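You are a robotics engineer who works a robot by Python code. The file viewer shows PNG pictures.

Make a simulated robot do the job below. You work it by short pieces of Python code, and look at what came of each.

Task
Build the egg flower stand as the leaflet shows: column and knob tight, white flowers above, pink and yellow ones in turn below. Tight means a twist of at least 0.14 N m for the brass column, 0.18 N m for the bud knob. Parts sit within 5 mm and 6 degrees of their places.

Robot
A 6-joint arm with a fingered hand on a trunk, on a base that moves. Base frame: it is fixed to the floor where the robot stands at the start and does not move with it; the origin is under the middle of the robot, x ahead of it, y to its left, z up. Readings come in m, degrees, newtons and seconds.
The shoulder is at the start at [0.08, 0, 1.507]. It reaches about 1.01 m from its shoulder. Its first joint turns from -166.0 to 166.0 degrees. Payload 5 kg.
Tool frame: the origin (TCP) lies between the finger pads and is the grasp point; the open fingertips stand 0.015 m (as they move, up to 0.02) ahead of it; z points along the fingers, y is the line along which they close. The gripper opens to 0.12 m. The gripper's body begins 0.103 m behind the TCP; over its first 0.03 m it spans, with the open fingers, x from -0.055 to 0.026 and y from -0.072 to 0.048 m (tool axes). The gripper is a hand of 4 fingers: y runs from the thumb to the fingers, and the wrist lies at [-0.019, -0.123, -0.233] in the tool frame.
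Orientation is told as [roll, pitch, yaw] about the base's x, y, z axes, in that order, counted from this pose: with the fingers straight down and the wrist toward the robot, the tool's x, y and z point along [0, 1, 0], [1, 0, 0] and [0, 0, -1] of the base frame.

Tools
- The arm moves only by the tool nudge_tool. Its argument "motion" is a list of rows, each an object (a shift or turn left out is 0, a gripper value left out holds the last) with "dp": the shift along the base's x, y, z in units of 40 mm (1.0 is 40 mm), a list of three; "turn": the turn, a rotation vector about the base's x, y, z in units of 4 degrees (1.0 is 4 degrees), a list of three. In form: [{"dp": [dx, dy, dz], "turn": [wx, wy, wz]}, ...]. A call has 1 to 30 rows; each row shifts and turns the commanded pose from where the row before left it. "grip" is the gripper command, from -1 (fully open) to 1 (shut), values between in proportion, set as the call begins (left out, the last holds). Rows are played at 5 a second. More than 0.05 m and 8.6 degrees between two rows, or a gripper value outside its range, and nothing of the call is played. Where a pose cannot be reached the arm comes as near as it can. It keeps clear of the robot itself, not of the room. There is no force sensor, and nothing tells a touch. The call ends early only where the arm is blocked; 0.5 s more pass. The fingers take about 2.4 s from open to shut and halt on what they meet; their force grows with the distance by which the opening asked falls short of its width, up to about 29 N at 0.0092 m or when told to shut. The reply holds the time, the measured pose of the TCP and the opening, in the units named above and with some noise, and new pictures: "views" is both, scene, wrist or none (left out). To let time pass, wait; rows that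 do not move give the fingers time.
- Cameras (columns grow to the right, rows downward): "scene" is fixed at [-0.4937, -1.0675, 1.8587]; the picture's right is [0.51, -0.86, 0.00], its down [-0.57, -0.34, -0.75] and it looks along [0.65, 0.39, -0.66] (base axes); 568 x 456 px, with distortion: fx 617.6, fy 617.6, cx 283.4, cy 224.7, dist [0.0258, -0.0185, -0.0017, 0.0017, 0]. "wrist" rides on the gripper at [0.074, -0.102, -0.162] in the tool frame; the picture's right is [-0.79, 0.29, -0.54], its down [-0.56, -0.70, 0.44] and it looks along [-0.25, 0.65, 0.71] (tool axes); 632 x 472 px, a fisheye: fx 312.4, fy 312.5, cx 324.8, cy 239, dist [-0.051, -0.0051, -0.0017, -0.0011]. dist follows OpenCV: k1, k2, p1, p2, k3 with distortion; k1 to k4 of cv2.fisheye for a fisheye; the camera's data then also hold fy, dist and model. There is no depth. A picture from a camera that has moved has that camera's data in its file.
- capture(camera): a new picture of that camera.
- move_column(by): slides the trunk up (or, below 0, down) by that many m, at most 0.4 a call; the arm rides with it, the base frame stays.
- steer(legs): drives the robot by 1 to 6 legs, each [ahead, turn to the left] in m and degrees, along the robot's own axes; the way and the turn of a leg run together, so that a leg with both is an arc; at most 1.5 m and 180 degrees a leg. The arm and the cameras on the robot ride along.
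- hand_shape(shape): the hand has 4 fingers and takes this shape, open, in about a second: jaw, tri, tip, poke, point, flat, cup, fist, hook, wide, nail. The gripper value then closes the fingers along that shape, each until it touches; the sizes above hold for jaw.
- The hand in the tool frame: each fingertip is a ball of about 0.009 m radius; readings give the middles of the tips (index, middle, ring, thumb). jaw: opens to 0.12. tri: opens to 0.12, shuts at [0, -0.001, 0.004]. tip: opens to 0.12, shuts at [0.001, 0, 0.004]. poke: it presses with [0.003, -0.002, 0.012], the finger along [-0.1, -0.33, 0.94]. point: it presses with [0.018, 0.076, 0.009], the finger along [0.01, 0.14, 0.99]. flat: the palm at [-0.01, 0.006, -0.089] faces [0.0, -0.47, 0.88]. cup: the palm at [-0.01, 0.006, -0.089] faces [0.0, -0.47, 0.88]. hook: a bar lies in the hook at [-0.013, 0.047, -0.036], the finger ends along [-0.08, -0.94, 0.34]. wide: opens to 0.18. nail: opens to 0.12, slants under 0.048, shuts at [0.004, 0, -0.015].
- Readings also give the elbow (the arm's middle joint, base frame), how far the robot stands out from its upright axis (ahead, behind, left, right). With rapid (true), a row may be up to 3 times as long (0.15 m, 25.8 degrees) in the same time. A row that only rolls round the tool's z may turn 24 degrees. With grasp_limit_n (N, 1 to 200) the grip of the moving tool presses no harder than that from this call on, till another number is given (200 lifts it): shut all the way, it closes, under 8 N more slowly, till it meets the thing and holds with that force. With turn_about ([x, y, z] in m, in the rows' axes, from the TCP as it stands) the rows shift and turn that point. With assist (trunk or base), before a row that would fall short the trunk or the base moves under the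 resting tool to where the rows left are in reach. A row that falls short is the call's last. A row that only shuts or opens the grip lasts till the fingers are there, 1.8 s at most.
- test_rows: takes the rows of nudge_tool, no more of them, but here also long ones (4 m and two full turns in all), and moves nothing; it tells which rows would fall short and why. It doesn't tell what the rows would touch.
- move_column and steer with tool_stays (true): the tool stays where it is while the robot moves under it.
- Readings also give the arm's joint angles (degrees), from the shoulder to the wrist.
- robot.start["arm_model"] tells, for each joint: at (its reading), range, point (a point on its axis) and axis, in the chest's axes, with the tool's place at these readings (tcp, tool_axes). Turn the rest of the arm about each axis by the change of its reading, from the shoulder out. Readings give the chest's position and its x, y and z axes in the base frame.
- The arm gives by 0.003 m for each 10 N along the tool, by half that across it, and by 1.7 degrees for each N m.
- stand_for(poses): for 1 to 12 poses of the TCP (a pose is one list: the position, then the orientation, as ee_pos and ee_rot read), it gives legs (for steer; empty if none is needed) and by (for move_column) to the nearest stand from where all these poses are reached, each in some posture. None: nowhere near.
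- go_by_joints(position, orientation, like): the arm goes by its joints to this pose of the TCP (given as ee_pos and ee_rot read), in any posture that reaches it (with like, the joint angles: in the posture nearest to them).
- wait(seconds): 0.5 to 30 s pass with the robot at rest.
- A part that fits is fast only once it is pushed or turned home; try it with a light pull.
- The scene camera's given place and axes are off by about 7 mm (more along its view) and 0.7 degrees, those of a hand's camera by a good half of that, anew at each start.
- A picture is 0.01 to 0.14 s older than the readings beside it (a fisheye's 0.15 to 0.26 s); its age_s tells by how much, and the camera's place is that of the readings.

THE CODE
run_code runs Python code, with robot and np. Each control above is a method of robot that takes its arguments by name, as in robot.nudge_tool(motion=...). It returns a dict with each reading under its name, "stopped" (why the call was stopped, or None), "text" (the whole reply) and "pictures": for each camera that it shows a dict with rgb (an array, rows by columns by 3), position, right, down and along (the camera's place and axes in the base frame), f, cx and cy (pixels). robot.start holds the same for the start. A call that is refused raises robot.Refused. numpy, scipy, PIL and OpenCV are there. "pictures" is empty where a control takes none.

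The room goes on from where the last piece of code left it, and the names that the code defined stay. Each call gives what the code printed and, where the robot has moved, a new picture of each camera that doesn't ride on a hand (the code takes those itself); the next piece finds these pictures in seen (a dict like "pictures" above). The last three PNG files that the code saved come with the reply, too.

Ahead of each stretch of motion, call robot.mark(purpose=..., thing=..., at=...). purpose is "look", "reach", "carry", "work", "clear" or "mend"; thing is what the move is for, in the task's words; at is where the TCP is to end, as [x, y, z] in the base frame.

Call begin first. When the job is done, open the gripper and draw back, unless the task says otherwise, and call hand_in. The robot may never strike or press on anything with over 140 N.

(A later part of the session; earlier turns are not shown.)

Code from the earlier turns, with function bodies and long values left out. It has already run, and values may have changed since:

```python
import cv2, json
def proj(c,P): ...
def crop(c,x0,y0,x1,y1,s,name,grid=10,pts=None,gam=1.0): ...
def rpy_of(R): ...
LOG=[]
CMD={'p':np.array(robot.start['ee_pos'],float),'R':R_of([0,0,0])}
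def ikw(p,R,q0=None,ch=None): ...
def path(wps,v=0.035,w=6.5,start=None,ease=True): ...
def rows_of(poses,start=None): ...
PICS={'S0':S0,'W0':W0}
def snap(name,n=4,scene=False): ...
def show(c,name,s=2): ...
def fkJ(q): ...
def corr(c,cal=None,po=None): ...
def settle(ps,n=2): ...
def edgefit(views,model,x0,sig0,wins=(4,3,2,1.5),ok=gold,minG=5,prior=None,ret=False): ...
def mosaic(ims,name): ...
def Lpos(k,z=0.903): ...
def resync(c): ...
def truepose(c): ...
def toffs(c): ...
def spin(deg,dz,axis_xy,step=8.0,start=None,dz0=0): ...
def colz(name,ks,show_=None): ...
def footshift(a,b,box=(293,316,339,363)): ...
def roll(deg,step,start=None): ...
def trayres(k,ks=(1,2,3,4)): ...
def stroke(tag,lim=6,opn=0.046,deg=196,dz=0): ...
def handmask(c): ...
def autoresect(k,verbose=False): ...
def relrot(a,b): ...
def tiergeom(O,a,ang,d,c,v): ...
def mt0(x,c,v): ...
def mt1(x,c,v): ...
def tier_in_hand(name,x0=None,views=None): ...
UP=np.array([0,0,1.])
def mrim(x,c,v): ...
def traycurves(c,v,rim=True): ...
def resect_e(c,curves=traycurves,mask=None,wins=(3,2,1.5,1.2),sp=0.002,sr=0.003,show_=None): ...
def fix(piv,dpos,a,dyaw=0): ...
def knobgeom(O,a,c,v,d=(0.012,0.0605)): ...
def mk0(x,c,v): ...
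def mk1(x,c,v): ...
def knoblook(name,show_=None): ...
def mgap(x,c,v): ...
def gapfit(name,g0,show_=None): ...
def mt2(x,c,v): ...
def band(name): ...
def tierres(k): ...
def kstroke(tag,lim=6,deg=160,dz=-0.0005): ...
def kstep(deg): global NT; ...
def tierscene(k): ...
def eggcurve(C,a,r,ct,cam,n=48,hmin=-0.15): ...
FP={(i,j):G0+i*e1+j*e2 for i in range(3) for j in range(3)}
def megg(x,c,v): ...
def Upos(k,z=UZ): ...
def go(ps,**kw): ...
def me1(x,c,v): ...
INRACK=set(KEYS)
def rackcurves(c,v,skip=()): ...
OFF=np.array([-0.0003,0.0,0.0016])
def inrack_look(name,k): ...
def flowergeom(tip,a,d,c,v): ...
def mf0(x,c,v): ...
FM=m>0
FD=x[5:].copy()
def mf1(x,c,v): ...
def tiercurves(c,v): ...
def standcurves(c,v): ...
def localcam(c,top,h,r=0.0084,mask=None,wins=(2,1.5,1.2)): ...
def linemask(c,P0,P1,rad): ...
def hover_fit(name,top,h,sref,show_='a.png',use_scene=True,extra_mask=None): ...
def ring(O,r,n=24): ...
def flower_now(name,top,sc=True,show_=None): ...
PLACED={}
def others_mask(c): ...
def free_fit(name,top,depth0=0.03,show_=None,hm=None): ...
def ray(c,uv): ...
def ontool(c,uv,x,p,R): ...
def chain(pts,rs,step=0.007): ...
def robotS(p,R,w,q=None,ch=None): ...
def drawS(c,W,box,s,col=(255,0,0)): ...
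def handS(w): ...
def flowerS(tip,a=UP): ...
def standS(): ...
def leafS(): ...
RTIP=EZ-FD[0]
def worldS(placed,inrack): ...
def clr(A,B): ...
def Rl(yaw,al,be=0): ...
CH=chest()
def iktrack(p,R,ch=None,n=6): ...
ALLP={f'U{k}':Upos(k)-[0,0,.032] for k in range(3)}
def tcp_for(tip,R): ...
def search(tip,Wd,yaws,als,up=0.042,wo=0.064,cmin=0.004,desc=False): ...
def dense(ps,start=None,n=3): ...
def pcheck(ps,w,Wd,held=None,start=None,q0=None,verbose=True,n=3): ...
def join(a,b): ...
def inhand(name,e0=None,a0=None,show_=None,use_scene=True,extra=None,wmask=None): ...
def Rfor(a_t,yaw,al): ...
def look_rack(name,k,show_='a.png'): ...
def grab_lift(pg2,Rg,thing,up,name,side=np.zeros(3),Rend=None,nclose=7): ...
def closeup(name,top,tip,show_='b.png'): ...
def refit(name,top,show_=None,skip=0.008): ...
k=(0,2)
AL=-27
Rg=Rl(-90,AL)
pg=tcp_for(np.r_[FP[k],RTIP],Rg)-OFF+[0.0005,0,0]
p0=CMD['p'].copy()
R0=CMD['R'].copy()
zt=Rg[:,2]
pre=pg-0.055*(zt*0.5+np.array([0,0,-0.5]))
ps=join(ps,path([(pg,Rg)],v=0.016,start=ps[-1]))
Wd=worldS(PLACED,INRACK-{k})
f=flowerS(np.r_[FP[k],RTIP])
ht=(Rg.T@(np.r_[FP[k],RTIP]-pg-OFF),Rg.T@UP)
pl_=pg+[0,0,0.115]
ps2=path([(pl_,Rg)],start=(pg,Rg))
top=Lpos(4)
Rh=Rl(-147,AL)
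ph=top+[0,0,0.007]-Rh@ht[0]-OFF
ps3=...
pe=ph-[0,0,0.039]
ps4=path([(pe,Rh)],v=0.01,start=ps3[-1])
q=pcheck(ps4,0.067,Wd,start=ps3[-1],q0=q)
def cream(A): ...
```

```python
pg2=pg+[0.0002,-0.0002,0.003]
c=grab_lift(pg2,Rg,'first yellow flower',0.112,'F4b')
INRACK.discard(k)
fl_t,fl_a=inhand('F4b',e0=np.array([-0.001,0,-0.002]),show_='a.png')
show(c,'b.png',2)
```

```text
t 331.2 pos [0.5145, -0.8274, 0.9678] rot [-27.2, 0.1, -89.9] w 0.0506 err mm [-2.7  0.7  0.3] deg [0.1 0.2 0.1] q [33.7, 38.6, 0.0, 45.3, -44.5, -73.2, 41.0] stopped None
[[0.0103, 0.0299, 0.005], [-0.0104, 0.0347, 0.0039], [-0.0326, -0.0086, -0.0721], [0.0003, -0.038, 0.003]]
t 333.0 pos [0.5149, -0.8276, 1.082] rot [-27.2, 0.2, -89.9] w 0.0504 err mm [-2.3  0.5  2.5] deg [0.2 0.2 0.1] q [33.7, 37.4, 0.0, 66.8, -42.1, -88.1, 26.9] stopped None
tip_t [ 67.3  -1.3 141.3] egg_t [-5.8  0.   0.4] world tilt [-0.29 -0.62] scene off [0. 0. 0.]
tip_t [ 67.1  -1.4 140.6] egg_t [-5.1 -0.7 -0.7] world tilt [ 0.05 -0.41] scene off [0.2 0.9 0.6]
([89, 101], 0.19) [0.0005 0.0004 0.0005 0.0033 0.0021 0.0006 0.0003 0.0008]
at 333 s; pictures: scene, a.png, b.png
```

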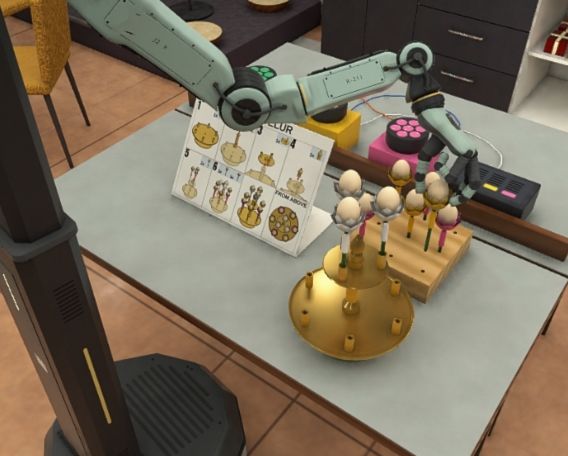

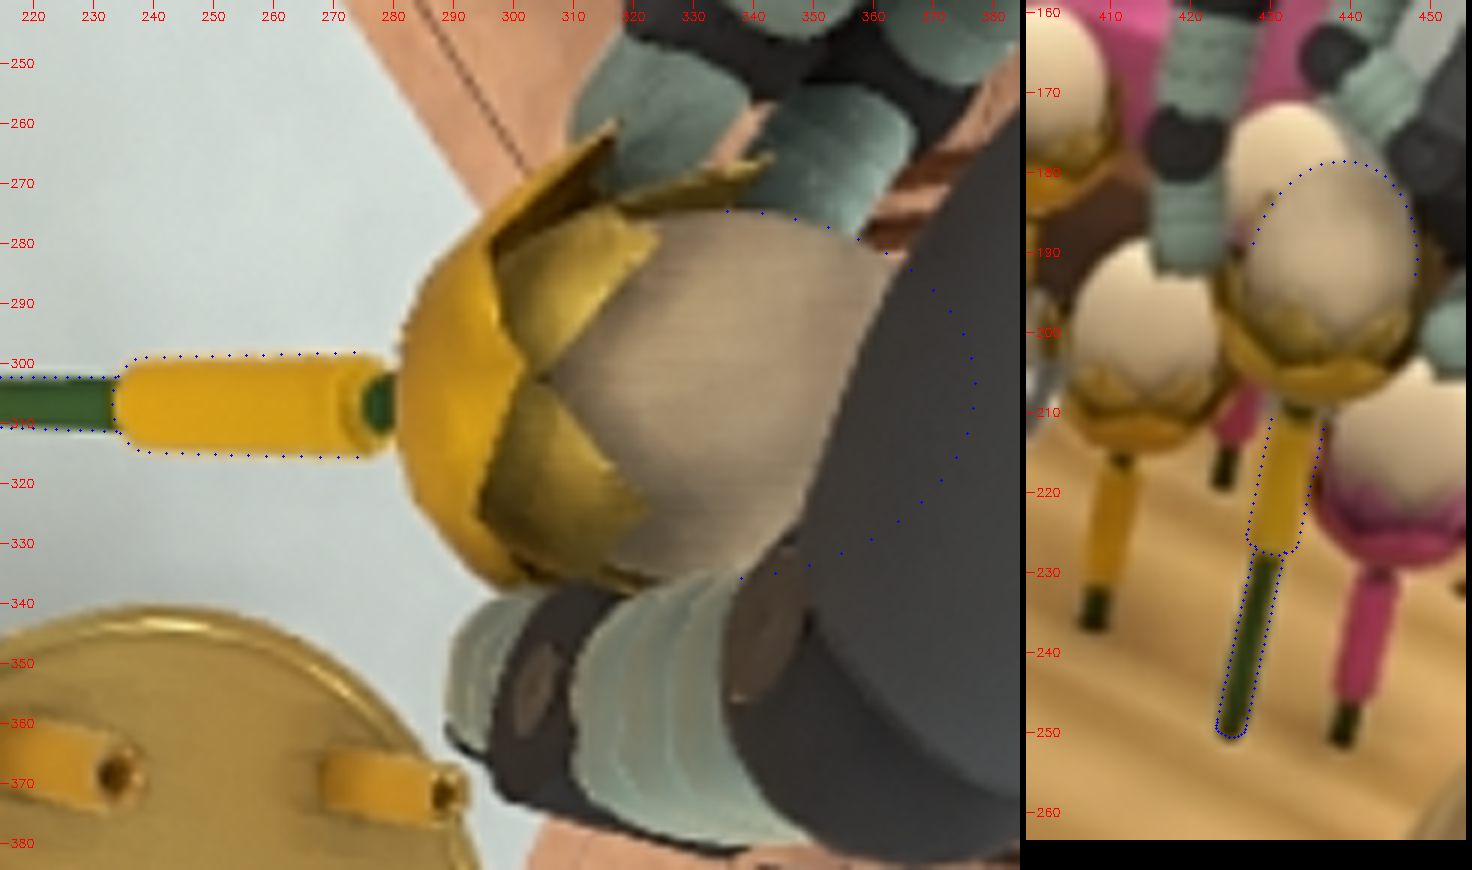

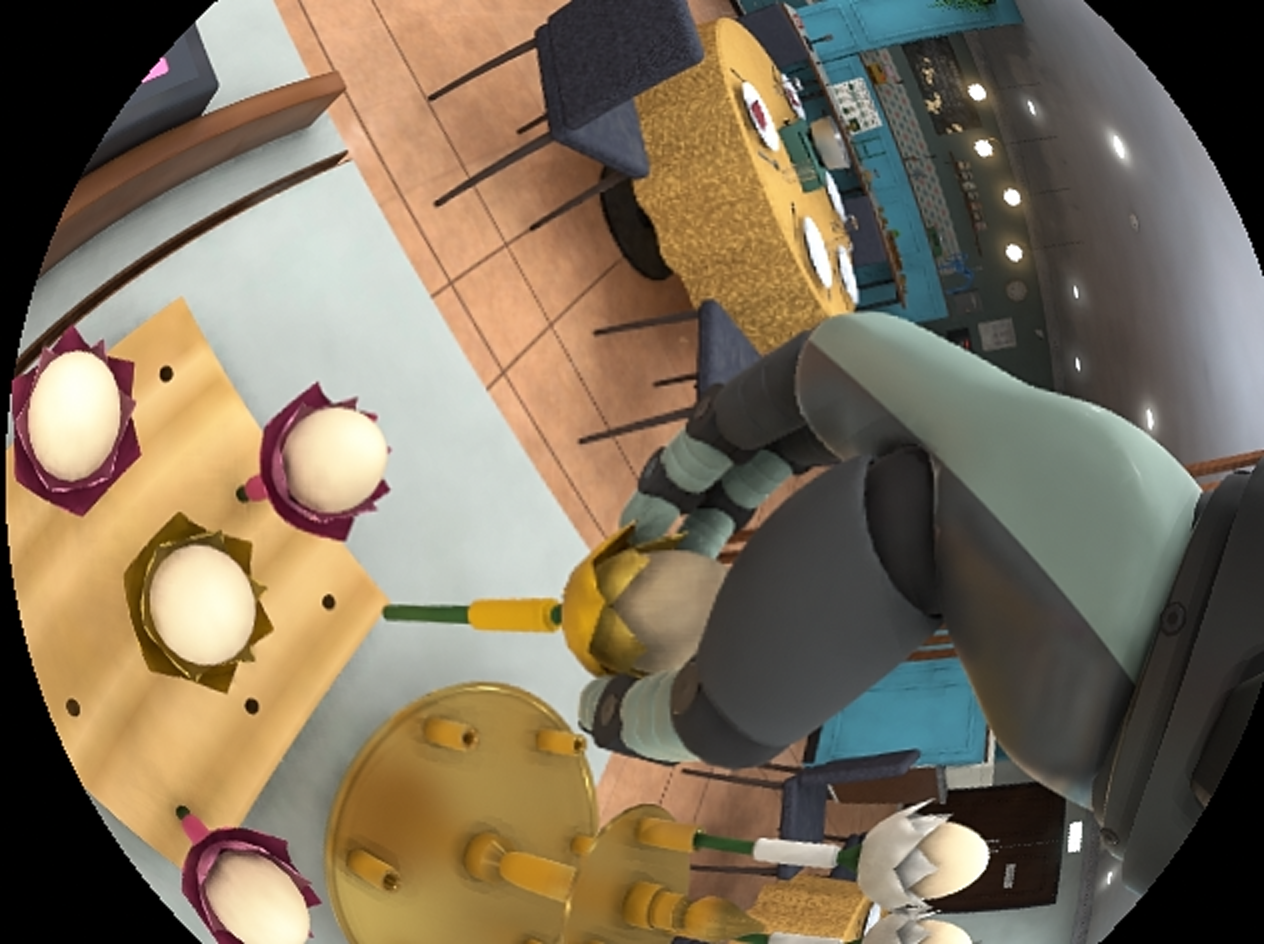

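```python
top=Lpos(4); Rh=Rfor(fl_a,-147,AL); ph=top+[0,0,0.007]-Rh@fl_t-OFF; print(ph)
ps=path([(np.array([0.43,-0.872,1.08]),Rfor(fl_a,-118,AL)),(ph+[0.02,-0.018,0.007],Rfor(fl_a,-143,AL)),(ph,Rh)],v=0.03)
Wd=worldS(PLACED,INRACK)
pcheck(ps,0.05,Wd,held=(fl_t,fl_a))
robot.mark(purpose='carry',thing='first yellow flower',at=[float(x) for x in ph])
go(settle(ps,3))
snap('F4c',4,scene=True)
tip,a,p,R=flower_now('F4c',top,show_='a.png'); t,a=refit('F4c',top); closeup('F4c',top,t)
```

```text
[ 0.3149 -0.8506  1.0642]
rows 11 margin 9.9 err 0.0 q end [  51.   50.    0.   41.  -43. -105.   65.]
 hand: [92, 104, 97, 86, 74, 60, 47, 38, 35, 31, 25]
 flower: [51, 62, 76, 70, 66, 63, 56, 47, 33, (14, 'stand'), (7, 'stand')]
t 335.9 pos [0.3121, -0.8498, 1.0635] rot [-27.4, -0.3, -147.1] w 0.0488 err mm [-2.8  0.8 -0.7] deg [ 0.25  0.21 -0.1 ] q [51.4, 49.5, 0.0, 40.5, -43.0, -105.2, 65.2] stopped None
po [ 0.7  1.2 -0.1 -0.8 -5.9  4.7] ([304], 0.28)
offs mm [-0.9  1.4 -1.1] [-0.15 -0.2  -0.14] tip-socket mm [-0.1  1.   4.2] tilt [-0.2  0.1]
refit: egg shift [-0.1 -1.5  0. ] tip shift [ 0.3 -0.9  0.1] tip-socket [0.3 0.1 4.3] tilt [-0.3 -0.1] ([22], 0.47)
wrist: socket, tip, tip foot [[191.61, 305.03], [193.68, 305.26], [191.45, 305.18]] 
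scene: [[396.88, 320.65], [397.16, 319.15], [396.9, 320.55]]
wrist px per mm x,y,z [[-0.73, 0.34], [0.31, 0.92], [0.52, 0.02]]
scene px per mm x,y,z [[0.2, -0.33], [-0.47, -0.2], [0.06, -0.33]]
at 336 s; pictures: scene, a.png, b.png
```

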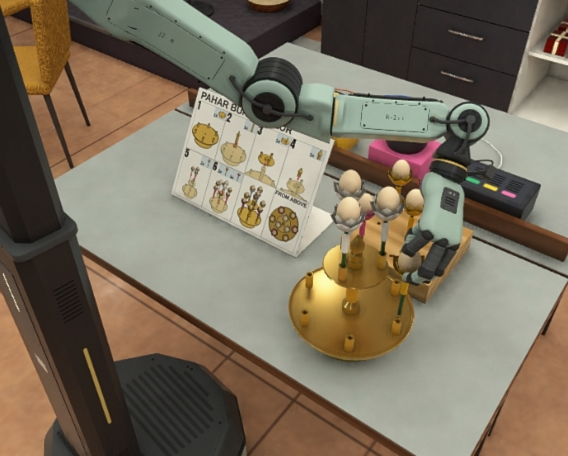

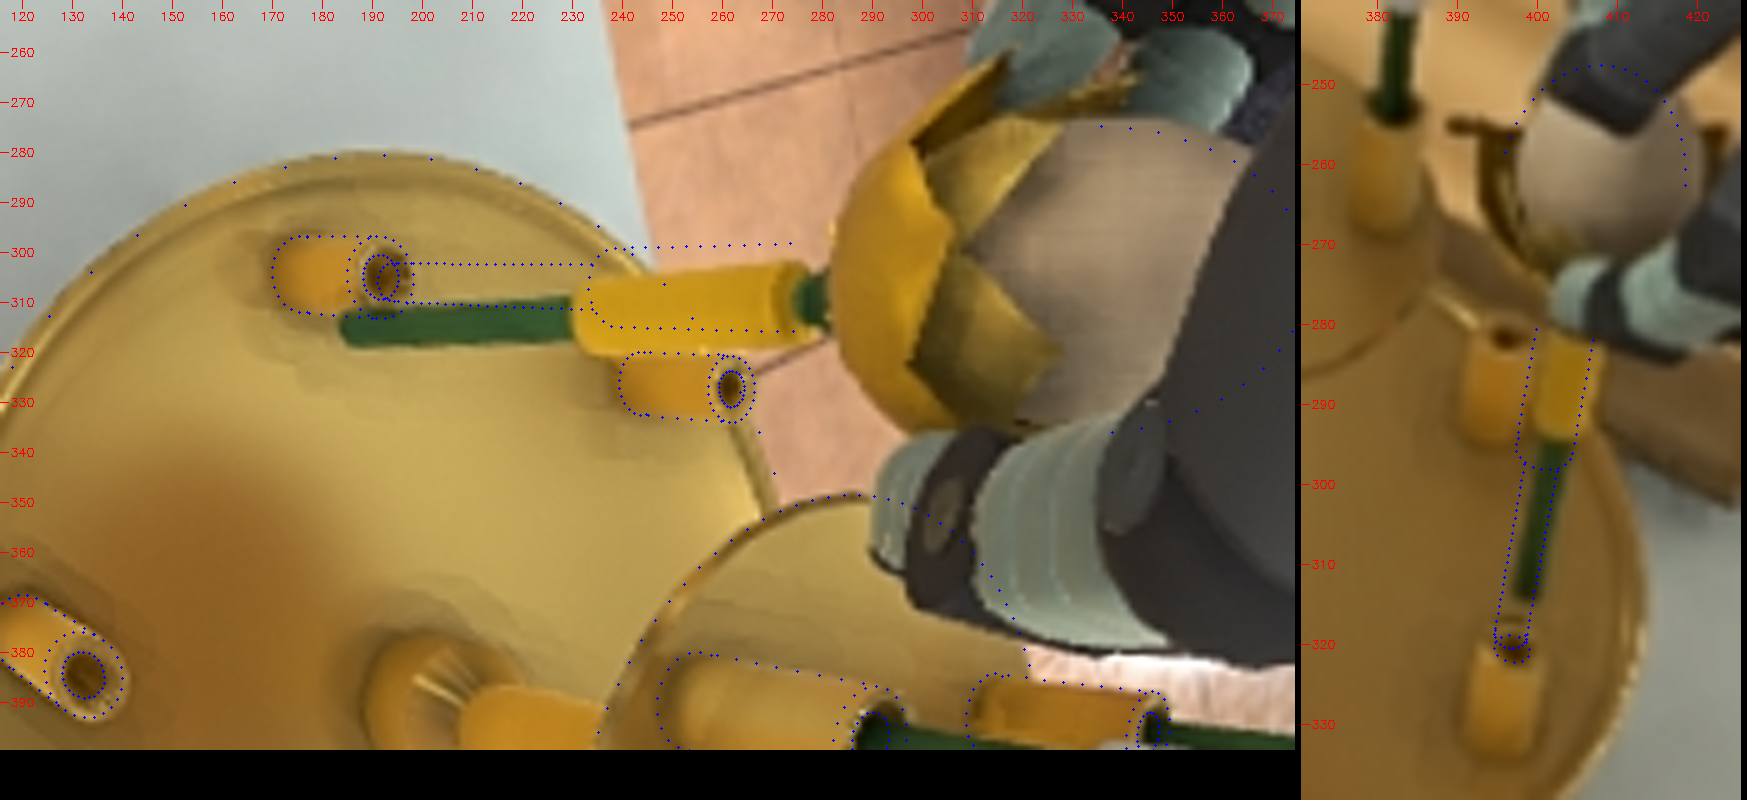

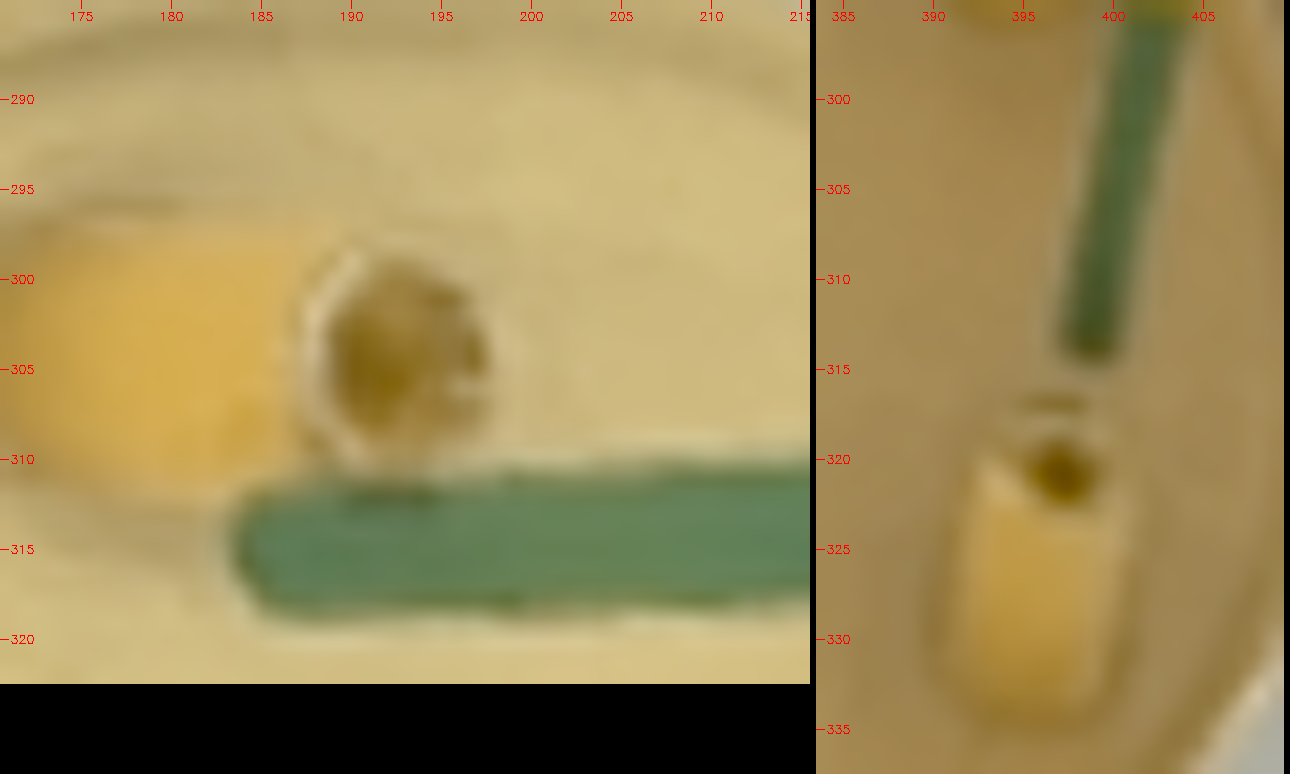

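```python
def inhand2(name,t0,a0,show_=None,wins=(5,3,2),use_scene=True,top=None):
    """as inhand, but with the hand's pose from the resection already made; t0,a0 world start values"""
    c=PICS[name]; p,R=truepose(c); cw=corr(c); cw['mask']=FM; cs=corr(PICS[name+'s'])
    Wr=robotS(p,R,0.049)[0]; m=np.zeros(cs['rgb'].shape[:2],np.uint8)
    for w_ in Wr:
        uv=proj(cs,w_[:3]); r=w_[3]*cs['f']/((w_[:3]-cs['position'])@cs['along']); cv2.circle(m,(int(round(uv[0])),int(round(uv[1]))),int(r+1),1,-1)
    cs['mask']=(m>0)|others_mask(cs)
    def mod(x,cc,v):
        a=np.array([x[3],x[4],1.]); a/=np.linalg.norm(a); t=x[:3]-a*FD[0]
        if cc['model']!='fisheye': t=t+x[5:8]
        P,T,vis=flowergeom(t,a,FD,cc,v)
        if v and top is not None:
            uv=proj(cc,P); u0=proj(cc,top); rr=0.007*cc['f']/np.linalg.norm(top-cc['position']); vis&=(np.linalg.norm(uv-u0,axis=1)>rr)&(P[:,2]>top[2])
        return P,T,vis
    a0=a0/np.linalg.norm(a0); x0=np.r_[t0+a0*FD[0],a0[:2]/a0[2],0,0,0]; sg=np.array([.003,.003,.003,.04,.04,.0008,.0008,.0008])
    x=edgefit([cw],mod,x0,sg,wins=wins,ok=None); x1=x.copy()
    if use_scene: x=edgefit([cw,cs],mod,x,sg,wins=(2.5,2,1.5),ok=None,prior=x0)
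    for y in (x1,x):
        a=np.array([y[3],y[4],1.]); a/=np.linalg.norm(a); t=y[:3]-a*FD[0]
        print('tip_t',(R.T@(t-p)*1000).round(1),'egg_t',(R.T@(y[:3]-p)*1000).round(1),'tilt',np.degrees(y[3:5]).round(2),'scene off',(y[5:]*1000).round(1),'tip-socket',None if top is None else ((t-top)*1000).round(1))
    print(edgefit.info)
    if show_:
        P,T,v=mod(x,cw,True); P3,T3,v3=mod(x,cs,True); us=proj(cs,t+x[5:]).astype(int)
        mosaic([crop(cw,165,240,385,385,5,None,pts=proj(cw,P[v])),crop(cs,max(us[0]-25,0),max(us[1]-90,0),us[0]+30,us[1]+15,8,None,pts=proj(cs,P3[v3]))],show_)
    return t,a,p,R
e=tip+a*FD[0]; t0=top+[0.012,0.006,0.005]
t,a,p,R=inhand2('F4c',t0,e-t0,'a.png',top=top)
c=snap('F4c2',4,scene=True)
mosaic([crop(PICS[n],175,250,375,345,4,None) for n in ('F4c','F4c2')],'b.png')
print(LOG[-1]['fingertips'],LOG[-2]['fingertips'])
```

```text
tip_t [ 69.3 -15.6 136.8] egg_t [-6.1  0.3 -2. ] tilt [-5.58 -1.65] scene off [0. 0. 0.] tip-socket [13.8  5.6  6.6]
tip_t [ 69.2 -15.8 135.7] egg_t [-5.5 -0.8 -3.6] tilt [-5.17 -1.7 ] scene off [ 0.1 -2.4  0.1] tip-socket [14.2  5.3  7.7]
([85, 86], 0.21)
[[0.0105, 0.0289, 0.0049], [-0.0109, 0.034, 0.0048], [-0.0324, -0.0052, -0.0781], [0.0017, -0.0373, 0.0028]] [[0.0103, 0.0299, 0.005], [-0.0104, 0.0347, 0.0039], [-0.0331, -0.0063, -0.0769], [0.0003, -0.038, 0.003]]
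at 336 s; pictures: a.png, b.png
```

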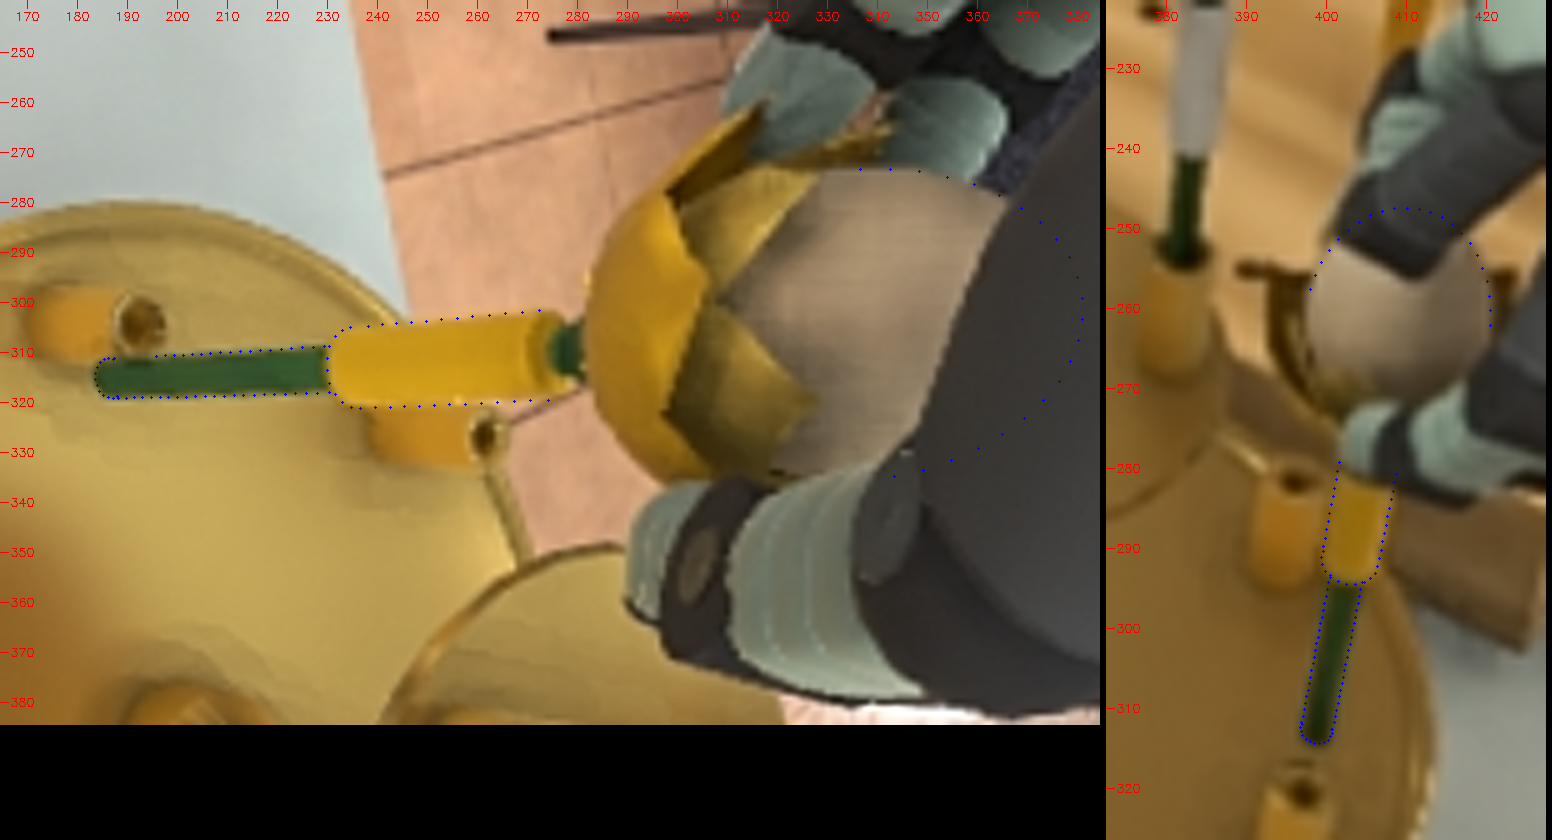

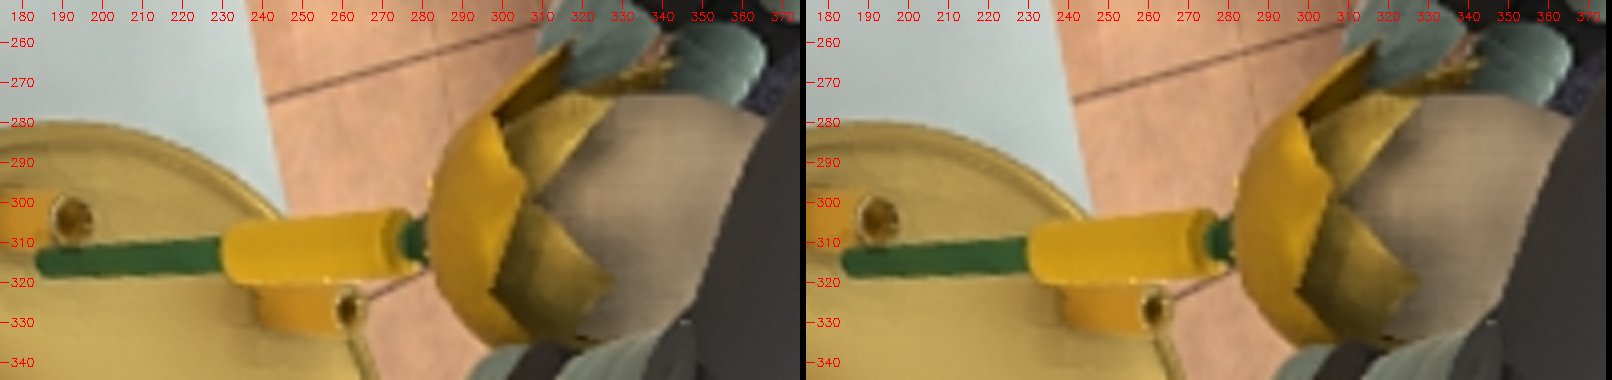

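```python
fl_t,fl_a=R.T@(t-p),R.T@a
p1,R1=fix(t,top+[0,0,0.005]-t,a); print(p1-CMD['p'],rpy_of(R1))
ps=path([(p1,R1)],v=0.01,w=2.0)
q=pcheck(ps,0.05,Wd,held=(fl_t,fl_a)); pcheck(path([(p1-[0,0,0.037],R1)],v=0.01,start=(p1,R1)),0.067,Wd,start=(p1,R1),q0=q)
robot.mark(purpose='carry',thing='first yellow flower',at=[float(x) for x in p1])
go(settle(ps,2))
snap('F4d',4,scene=True)
tip,a,p,R=flower_now('F4d',top); t,a,p,R=inhand2('F4d',tip,a,'a.png',top=top); closeup('F4d',top,t)
```

```text
[-0.0004 -0.0007 -0.002 ] [ -28.4701   -5.5044 -146.9297]
rows 4 margin 9.9 err 0.0 q end [  50.   51.    0.   35.  -47. -104.   69.]
 hand: [25, 24, 23, 23]
 flower: [(13, 'stand'), (10, 'stand'), (8, 'stand'), (8, 'stand')]
rows 5 margin 10.0 err 0.0191 q end [ 50.  56.   0.  18. -46. -96.  78.]
 hand: [23, 25, 26, 23, 23]
t 337.2 pos [0.3134, -0.8527, 1.0635] rot [-28.7, -5.5, -146.9] w 0.0491 err mm [-1.2 -1.4  1.3] deg [0.19 0.12 0.01] q [49.8, 51.4, 0.0, 34.2, -47.2, -103.7, 69.4] stopped None
po [ 1.3  1.1  1.2 -3.5 -6.5  2.3] ([284], 0.27)
offs mm [-0.8  0.2 -0.4] [ 0.06 -0.26 -0.19] tip-socket mm [ 0.4 -0.6  5.7] tilt [-0.1 -0.2]
tip_t [ 71.3 -13.5 136.1] egg_t [-4.9 -0.6 -2.5] tilt [0.3  0.64] scene off [0. 0. 0.] tip-socket [-0.8 -3.2  4.5]
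tip_t [ 71.8 -14.5 133.5] egg_t [-4.5 -2.1 -5.1] tilt [0.38 0.8 ] scene off [ 0.1 -0.8  0.1] tip-socket [ 1.2 -4.   6.4]
([69, 89], 0.23)
wrist: socket, tip, tip foot [[183.93, 315.63], [185.36, 312.18], [181.7, 312.29]] 
scene: [[396.88, 320.65], [399.39, 318.94], [398.99, 321.04]]
wrist px per mm x,y,z [[-0.71, 0.36], [0.34, 0.94], [0.56, -0.01]]
scene px per mm x,y,z [[0.2, -0.33], [-0.47, -0.2], [0.06, -0.33]]
at 337 s; pictures: scene, a.png, b.png
```

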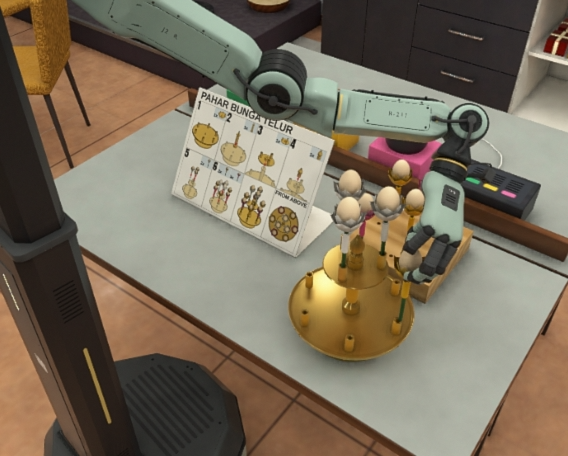

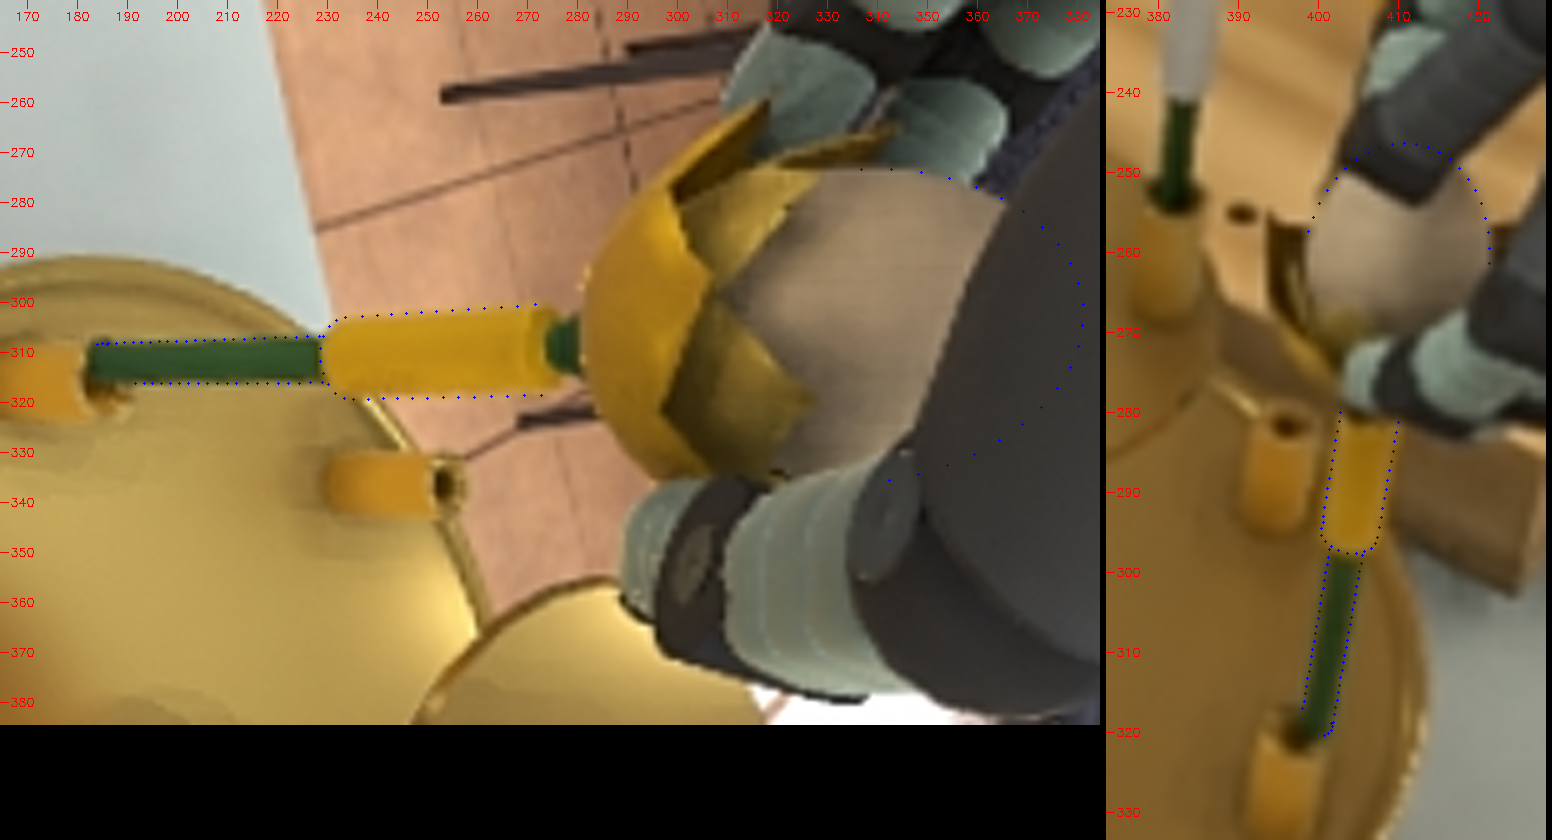

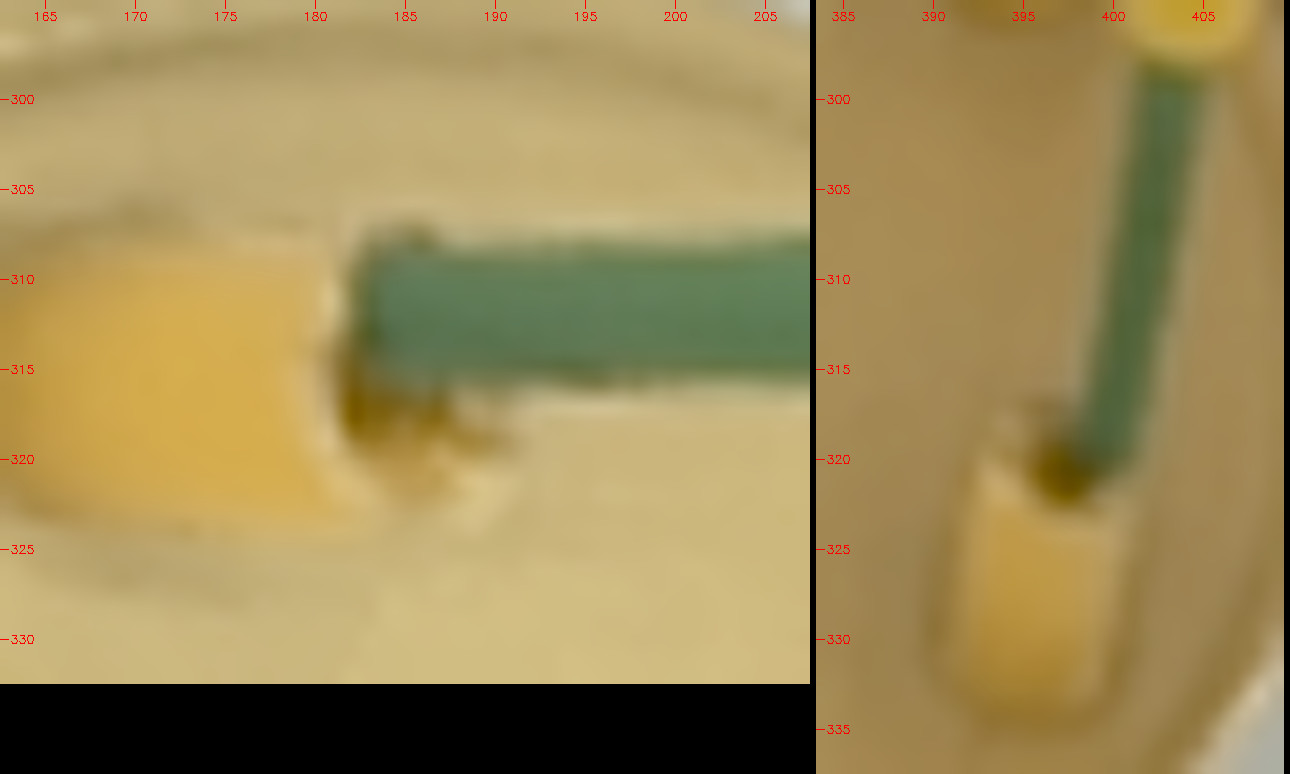

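```python
t=top+[0.0009,-0.004,0.006]; fl_t,fl_a=R.T@(t-p),R.T@a
for dy in (0,4,7,10,13):
    p1,R1=fix(t,top+[0,0,-0.032]-t,a,dy); q,e=ikw(p1,R1); print(dy,q.round(0),round(e,4),clr(robotS(p1+OFF,R1,0.067,q,CH),Wd),robot.test_rows(motion=rows_of([(p1,R1)]))['text'][:150])
```

```text
0 [ 50.  59.   0.  12. -45. -93.  80.] 0.0016 (np.float64(0.021104374737330598), np.str_('thumb'), np.str_('stand')) every row is in reach
fingertips at the last pose, as now bent (base frame): [[0.29, -0.872, 1.018], [0.276, -0.858, 1.029], [0.326, -0.85, 1.109], [0
4 [ 50.  50.   0.  30. -47. -97.  70.] 0.0 (np.float64(0.018535513920119727), np.str_('palm'), np.str_('U0')) every row is in reach
fingertips at the last pose, as now bent (base frame): [[0.291, -0.873, 1.018], [0.277, -0.86, 1.029], [0.326, -0.849, 1.109], [
7 [ 49.  47.   0.  36. -48. -98.  66.] 0.0 (np.float64(0.015876278037522555), np.str_('palm'), np.str_('U0')) every row is in reach
fingertips at the last pose, as now bent (base frame): [[0.293, -0.874, 1.018], [0.277, -0.862, 1.029], [0.326, -0.849, 1.109], 
10 [ 49.  44.   0.  41. -48. -97.  63.] 0.0 (np.float64(0.013045084999214841), np.str_('palm'), np.str_('U0')) every row is in reach
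fingertips at the last pose, as now bent (base frame): [[0.294, -0.875, 1.018], [0.278, -0.864, 1.029], [0.326, -0.848, 1.109], 
13 [ 49.  42.   0.  46. -49. -96.  59.] 0.0 (np.float64(0.010176788844314187), np.str_('palm'), np.str_('U0')) every row is in reach
fingertips at the last pose, as now bent (base frame): [[0.296, -0.876, 1.018], [0.279, -0.865, 1.029], [0.326, -0.847, 1.109],
at 337 s; pictures: scene
```

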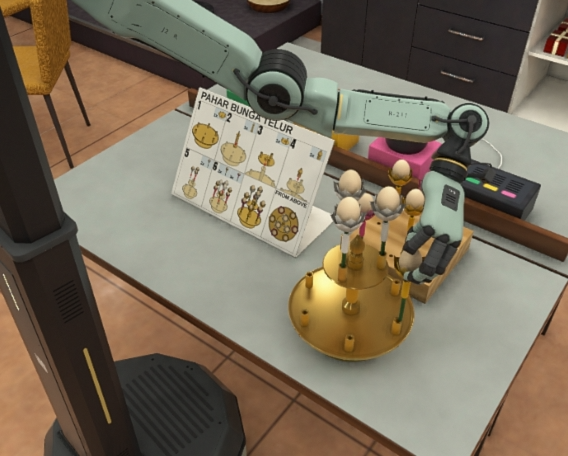

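```python
p1,R1=fix(t,top+[0,0,0.003]-t,a); p2=p1-[0,0,0.007]
ps=path([(p1,R1)],v=0.003,w=1,ease=False)+[(p1-[0,0,0.0005],R1)]+path([(p2,R1)],v=0.0035,start=(p1-[0,0,0.0005],R1),ease=False)
robot.mark(purpose='carry',thing='first yellow flower',at=[float(x) for x in p2-[0,0,0.028]])
go(settle(ps,2))
snap('F4e',4,scene=True)
tip,a,p,R=flower_now('F4e',top); t,a,p,R=inhand2('F4e',tip,a,'a.png',top=top); closeup('F4e',top,t)
```

```text
t 338.8 pos [0.3109, -0.8496, 1.0523] rot [-29.0, -4.7, -146.9] w 0.0488 err mm [-1.8 -0.1  0.2] deg [ 0.08 -0.01 -0.02] q [50.1, 51.8, 0.0, 31.6, -46.4, -102.4, 70.4] stopped None
po [ 1.4  0.3  1.4 -2.9 -7.8  1.9] ([264], 0.27)
offs mm [-1.8  1.2 -0.5] [ 0.01 -0.25 -0.22] tip-socket mm [-1.   0.9 -4.1] tilt [0.  0.1]
tip_t [ 71.3 -14.4 133.9] egg_t [-4.2 -1.1 -5.1] tilt [-0.08 -0.4 ] scene off [0. 0. 0.] tip-socket [-1.1  1.3 -3.7]
tip_t [ 71.4 -15.  131.9] egg_t [-3.8 -2.3 -7.3] tilt [ 0.2  -0.35] scene off [ 0.1 -1.1  0. ] tip-socket [-0.   0.8 -2.1]
([61, 67], 0.23)
wrist: socket, tip, tip foot [[186.7, 311.57], [185.77, 312.34], [186.99, 312.34]] 
scene: [[396.88, 320.65], [396.38, 321.17], [396.51, 320.49]]
wrist px per mm x,y,z [[-0.73, 0.37], [0.34, 0.97], [0.59, -0.01]]
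scene px per mm x,y,z [[0.2, -0.33], [-0.47, -0.2], [0.06, -0.33]]
at 339 s; pictures: scene, a.png, b.png
```

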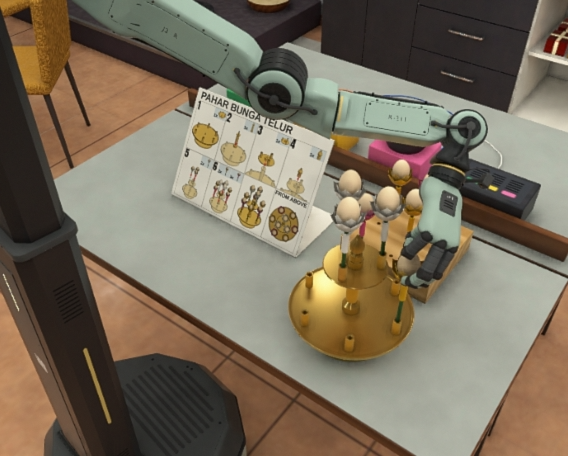

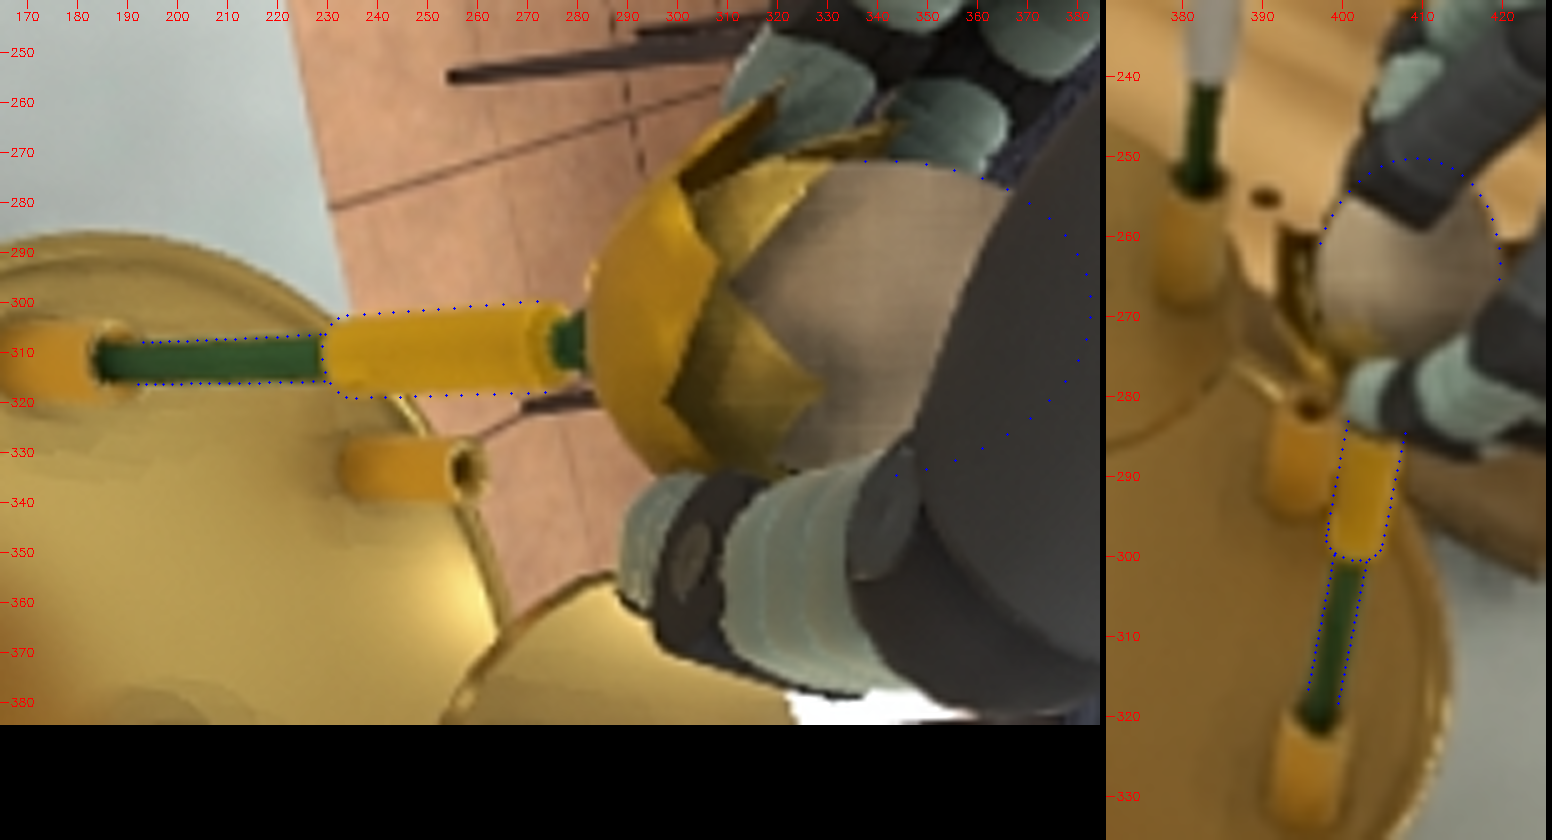

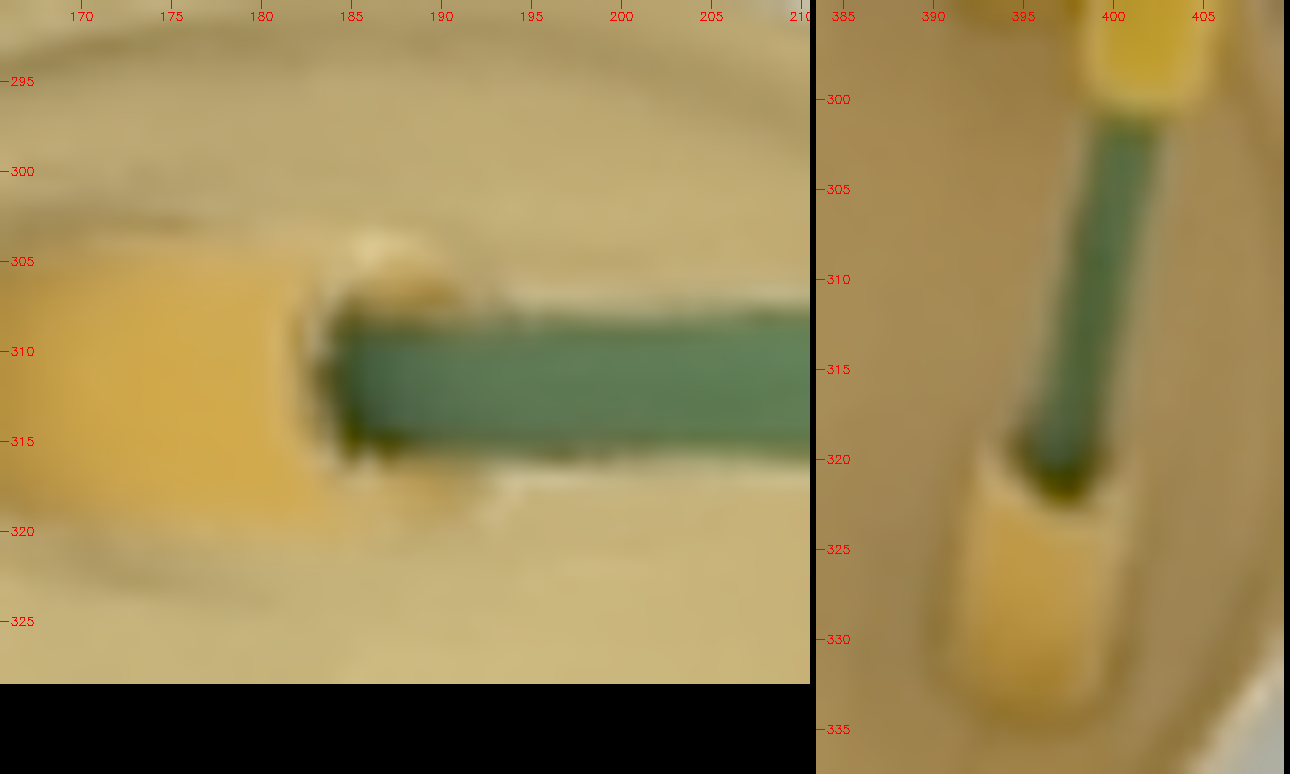

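```python
t=top+[-0.0003,0.0006,-0.0025]
ps=[fix(t,(top+[0,0,-0.0315]-t)*s_,UP,6*s_) for s_ in (0.1,0.3,0.52,0.74,0.91,1.0)]
pcheck(ps,0.05,Wd)
robot.mark(purpose='carry',thing='first yellow flower',at=[float(x) for x in ps[-1][0]])
go(settle(ps,2))
snap('F4f',4,scene=True)
tip,a,p,R=flower_now('F4f',top); t,a,p,R=inhand2('F4f',tip+[0,0,0.003],a,'a.png',top=top)
```

```text
rows 6 margin 12.7 err 0.0 q end [ 49.  49.   0.  33. -47. -97.  68.]
 hand: [26, 25, 22, (20, 'palm', 'U0'), (18, 'palm', 'U0'), (17, 'palm', 'U0')]
t 340.4 pos [0.3111, -0.8504, 1.0244] rot [-29.2, -4.8, -140.9] w 0.0488 err mm [-2.2 -0.4  1.3] deg [ 0.17  0.2  -0.03] q [49.5, 48.3, 0.0, 33.8, -47.7, -97.5, 67.6] stopped None
po [ 1.7 -2.2 -1.  -6.7 -7.7  8.1] ([201], 0.33)
offs mm [-1.5 -1.   1.4] [-0.3  -0.33 -0.48] tip-socket mm [ -0.1  -2.7 -31.2] tilt [-0.1  0.4]
tip_t [ 69.5 -16.6 133.2] egg_t [-4.8 -1.2 -6.3] tilt [-0.4  -0.89] scene off [0. 0. 0.] tip-socket [  0.7   0.2 -29.5]
tip_t [ 69.2 -16.2 133.6] egg_t [-4.3 -1.4 -6.3] tilt [-0.03 -1.03] scene off [ 0.  -0.4 -0. ] tip-socket [  0.1   0.3 -29.7]
([52, 52], 0.17)
at 340 s; pictures: scene, a.png
```

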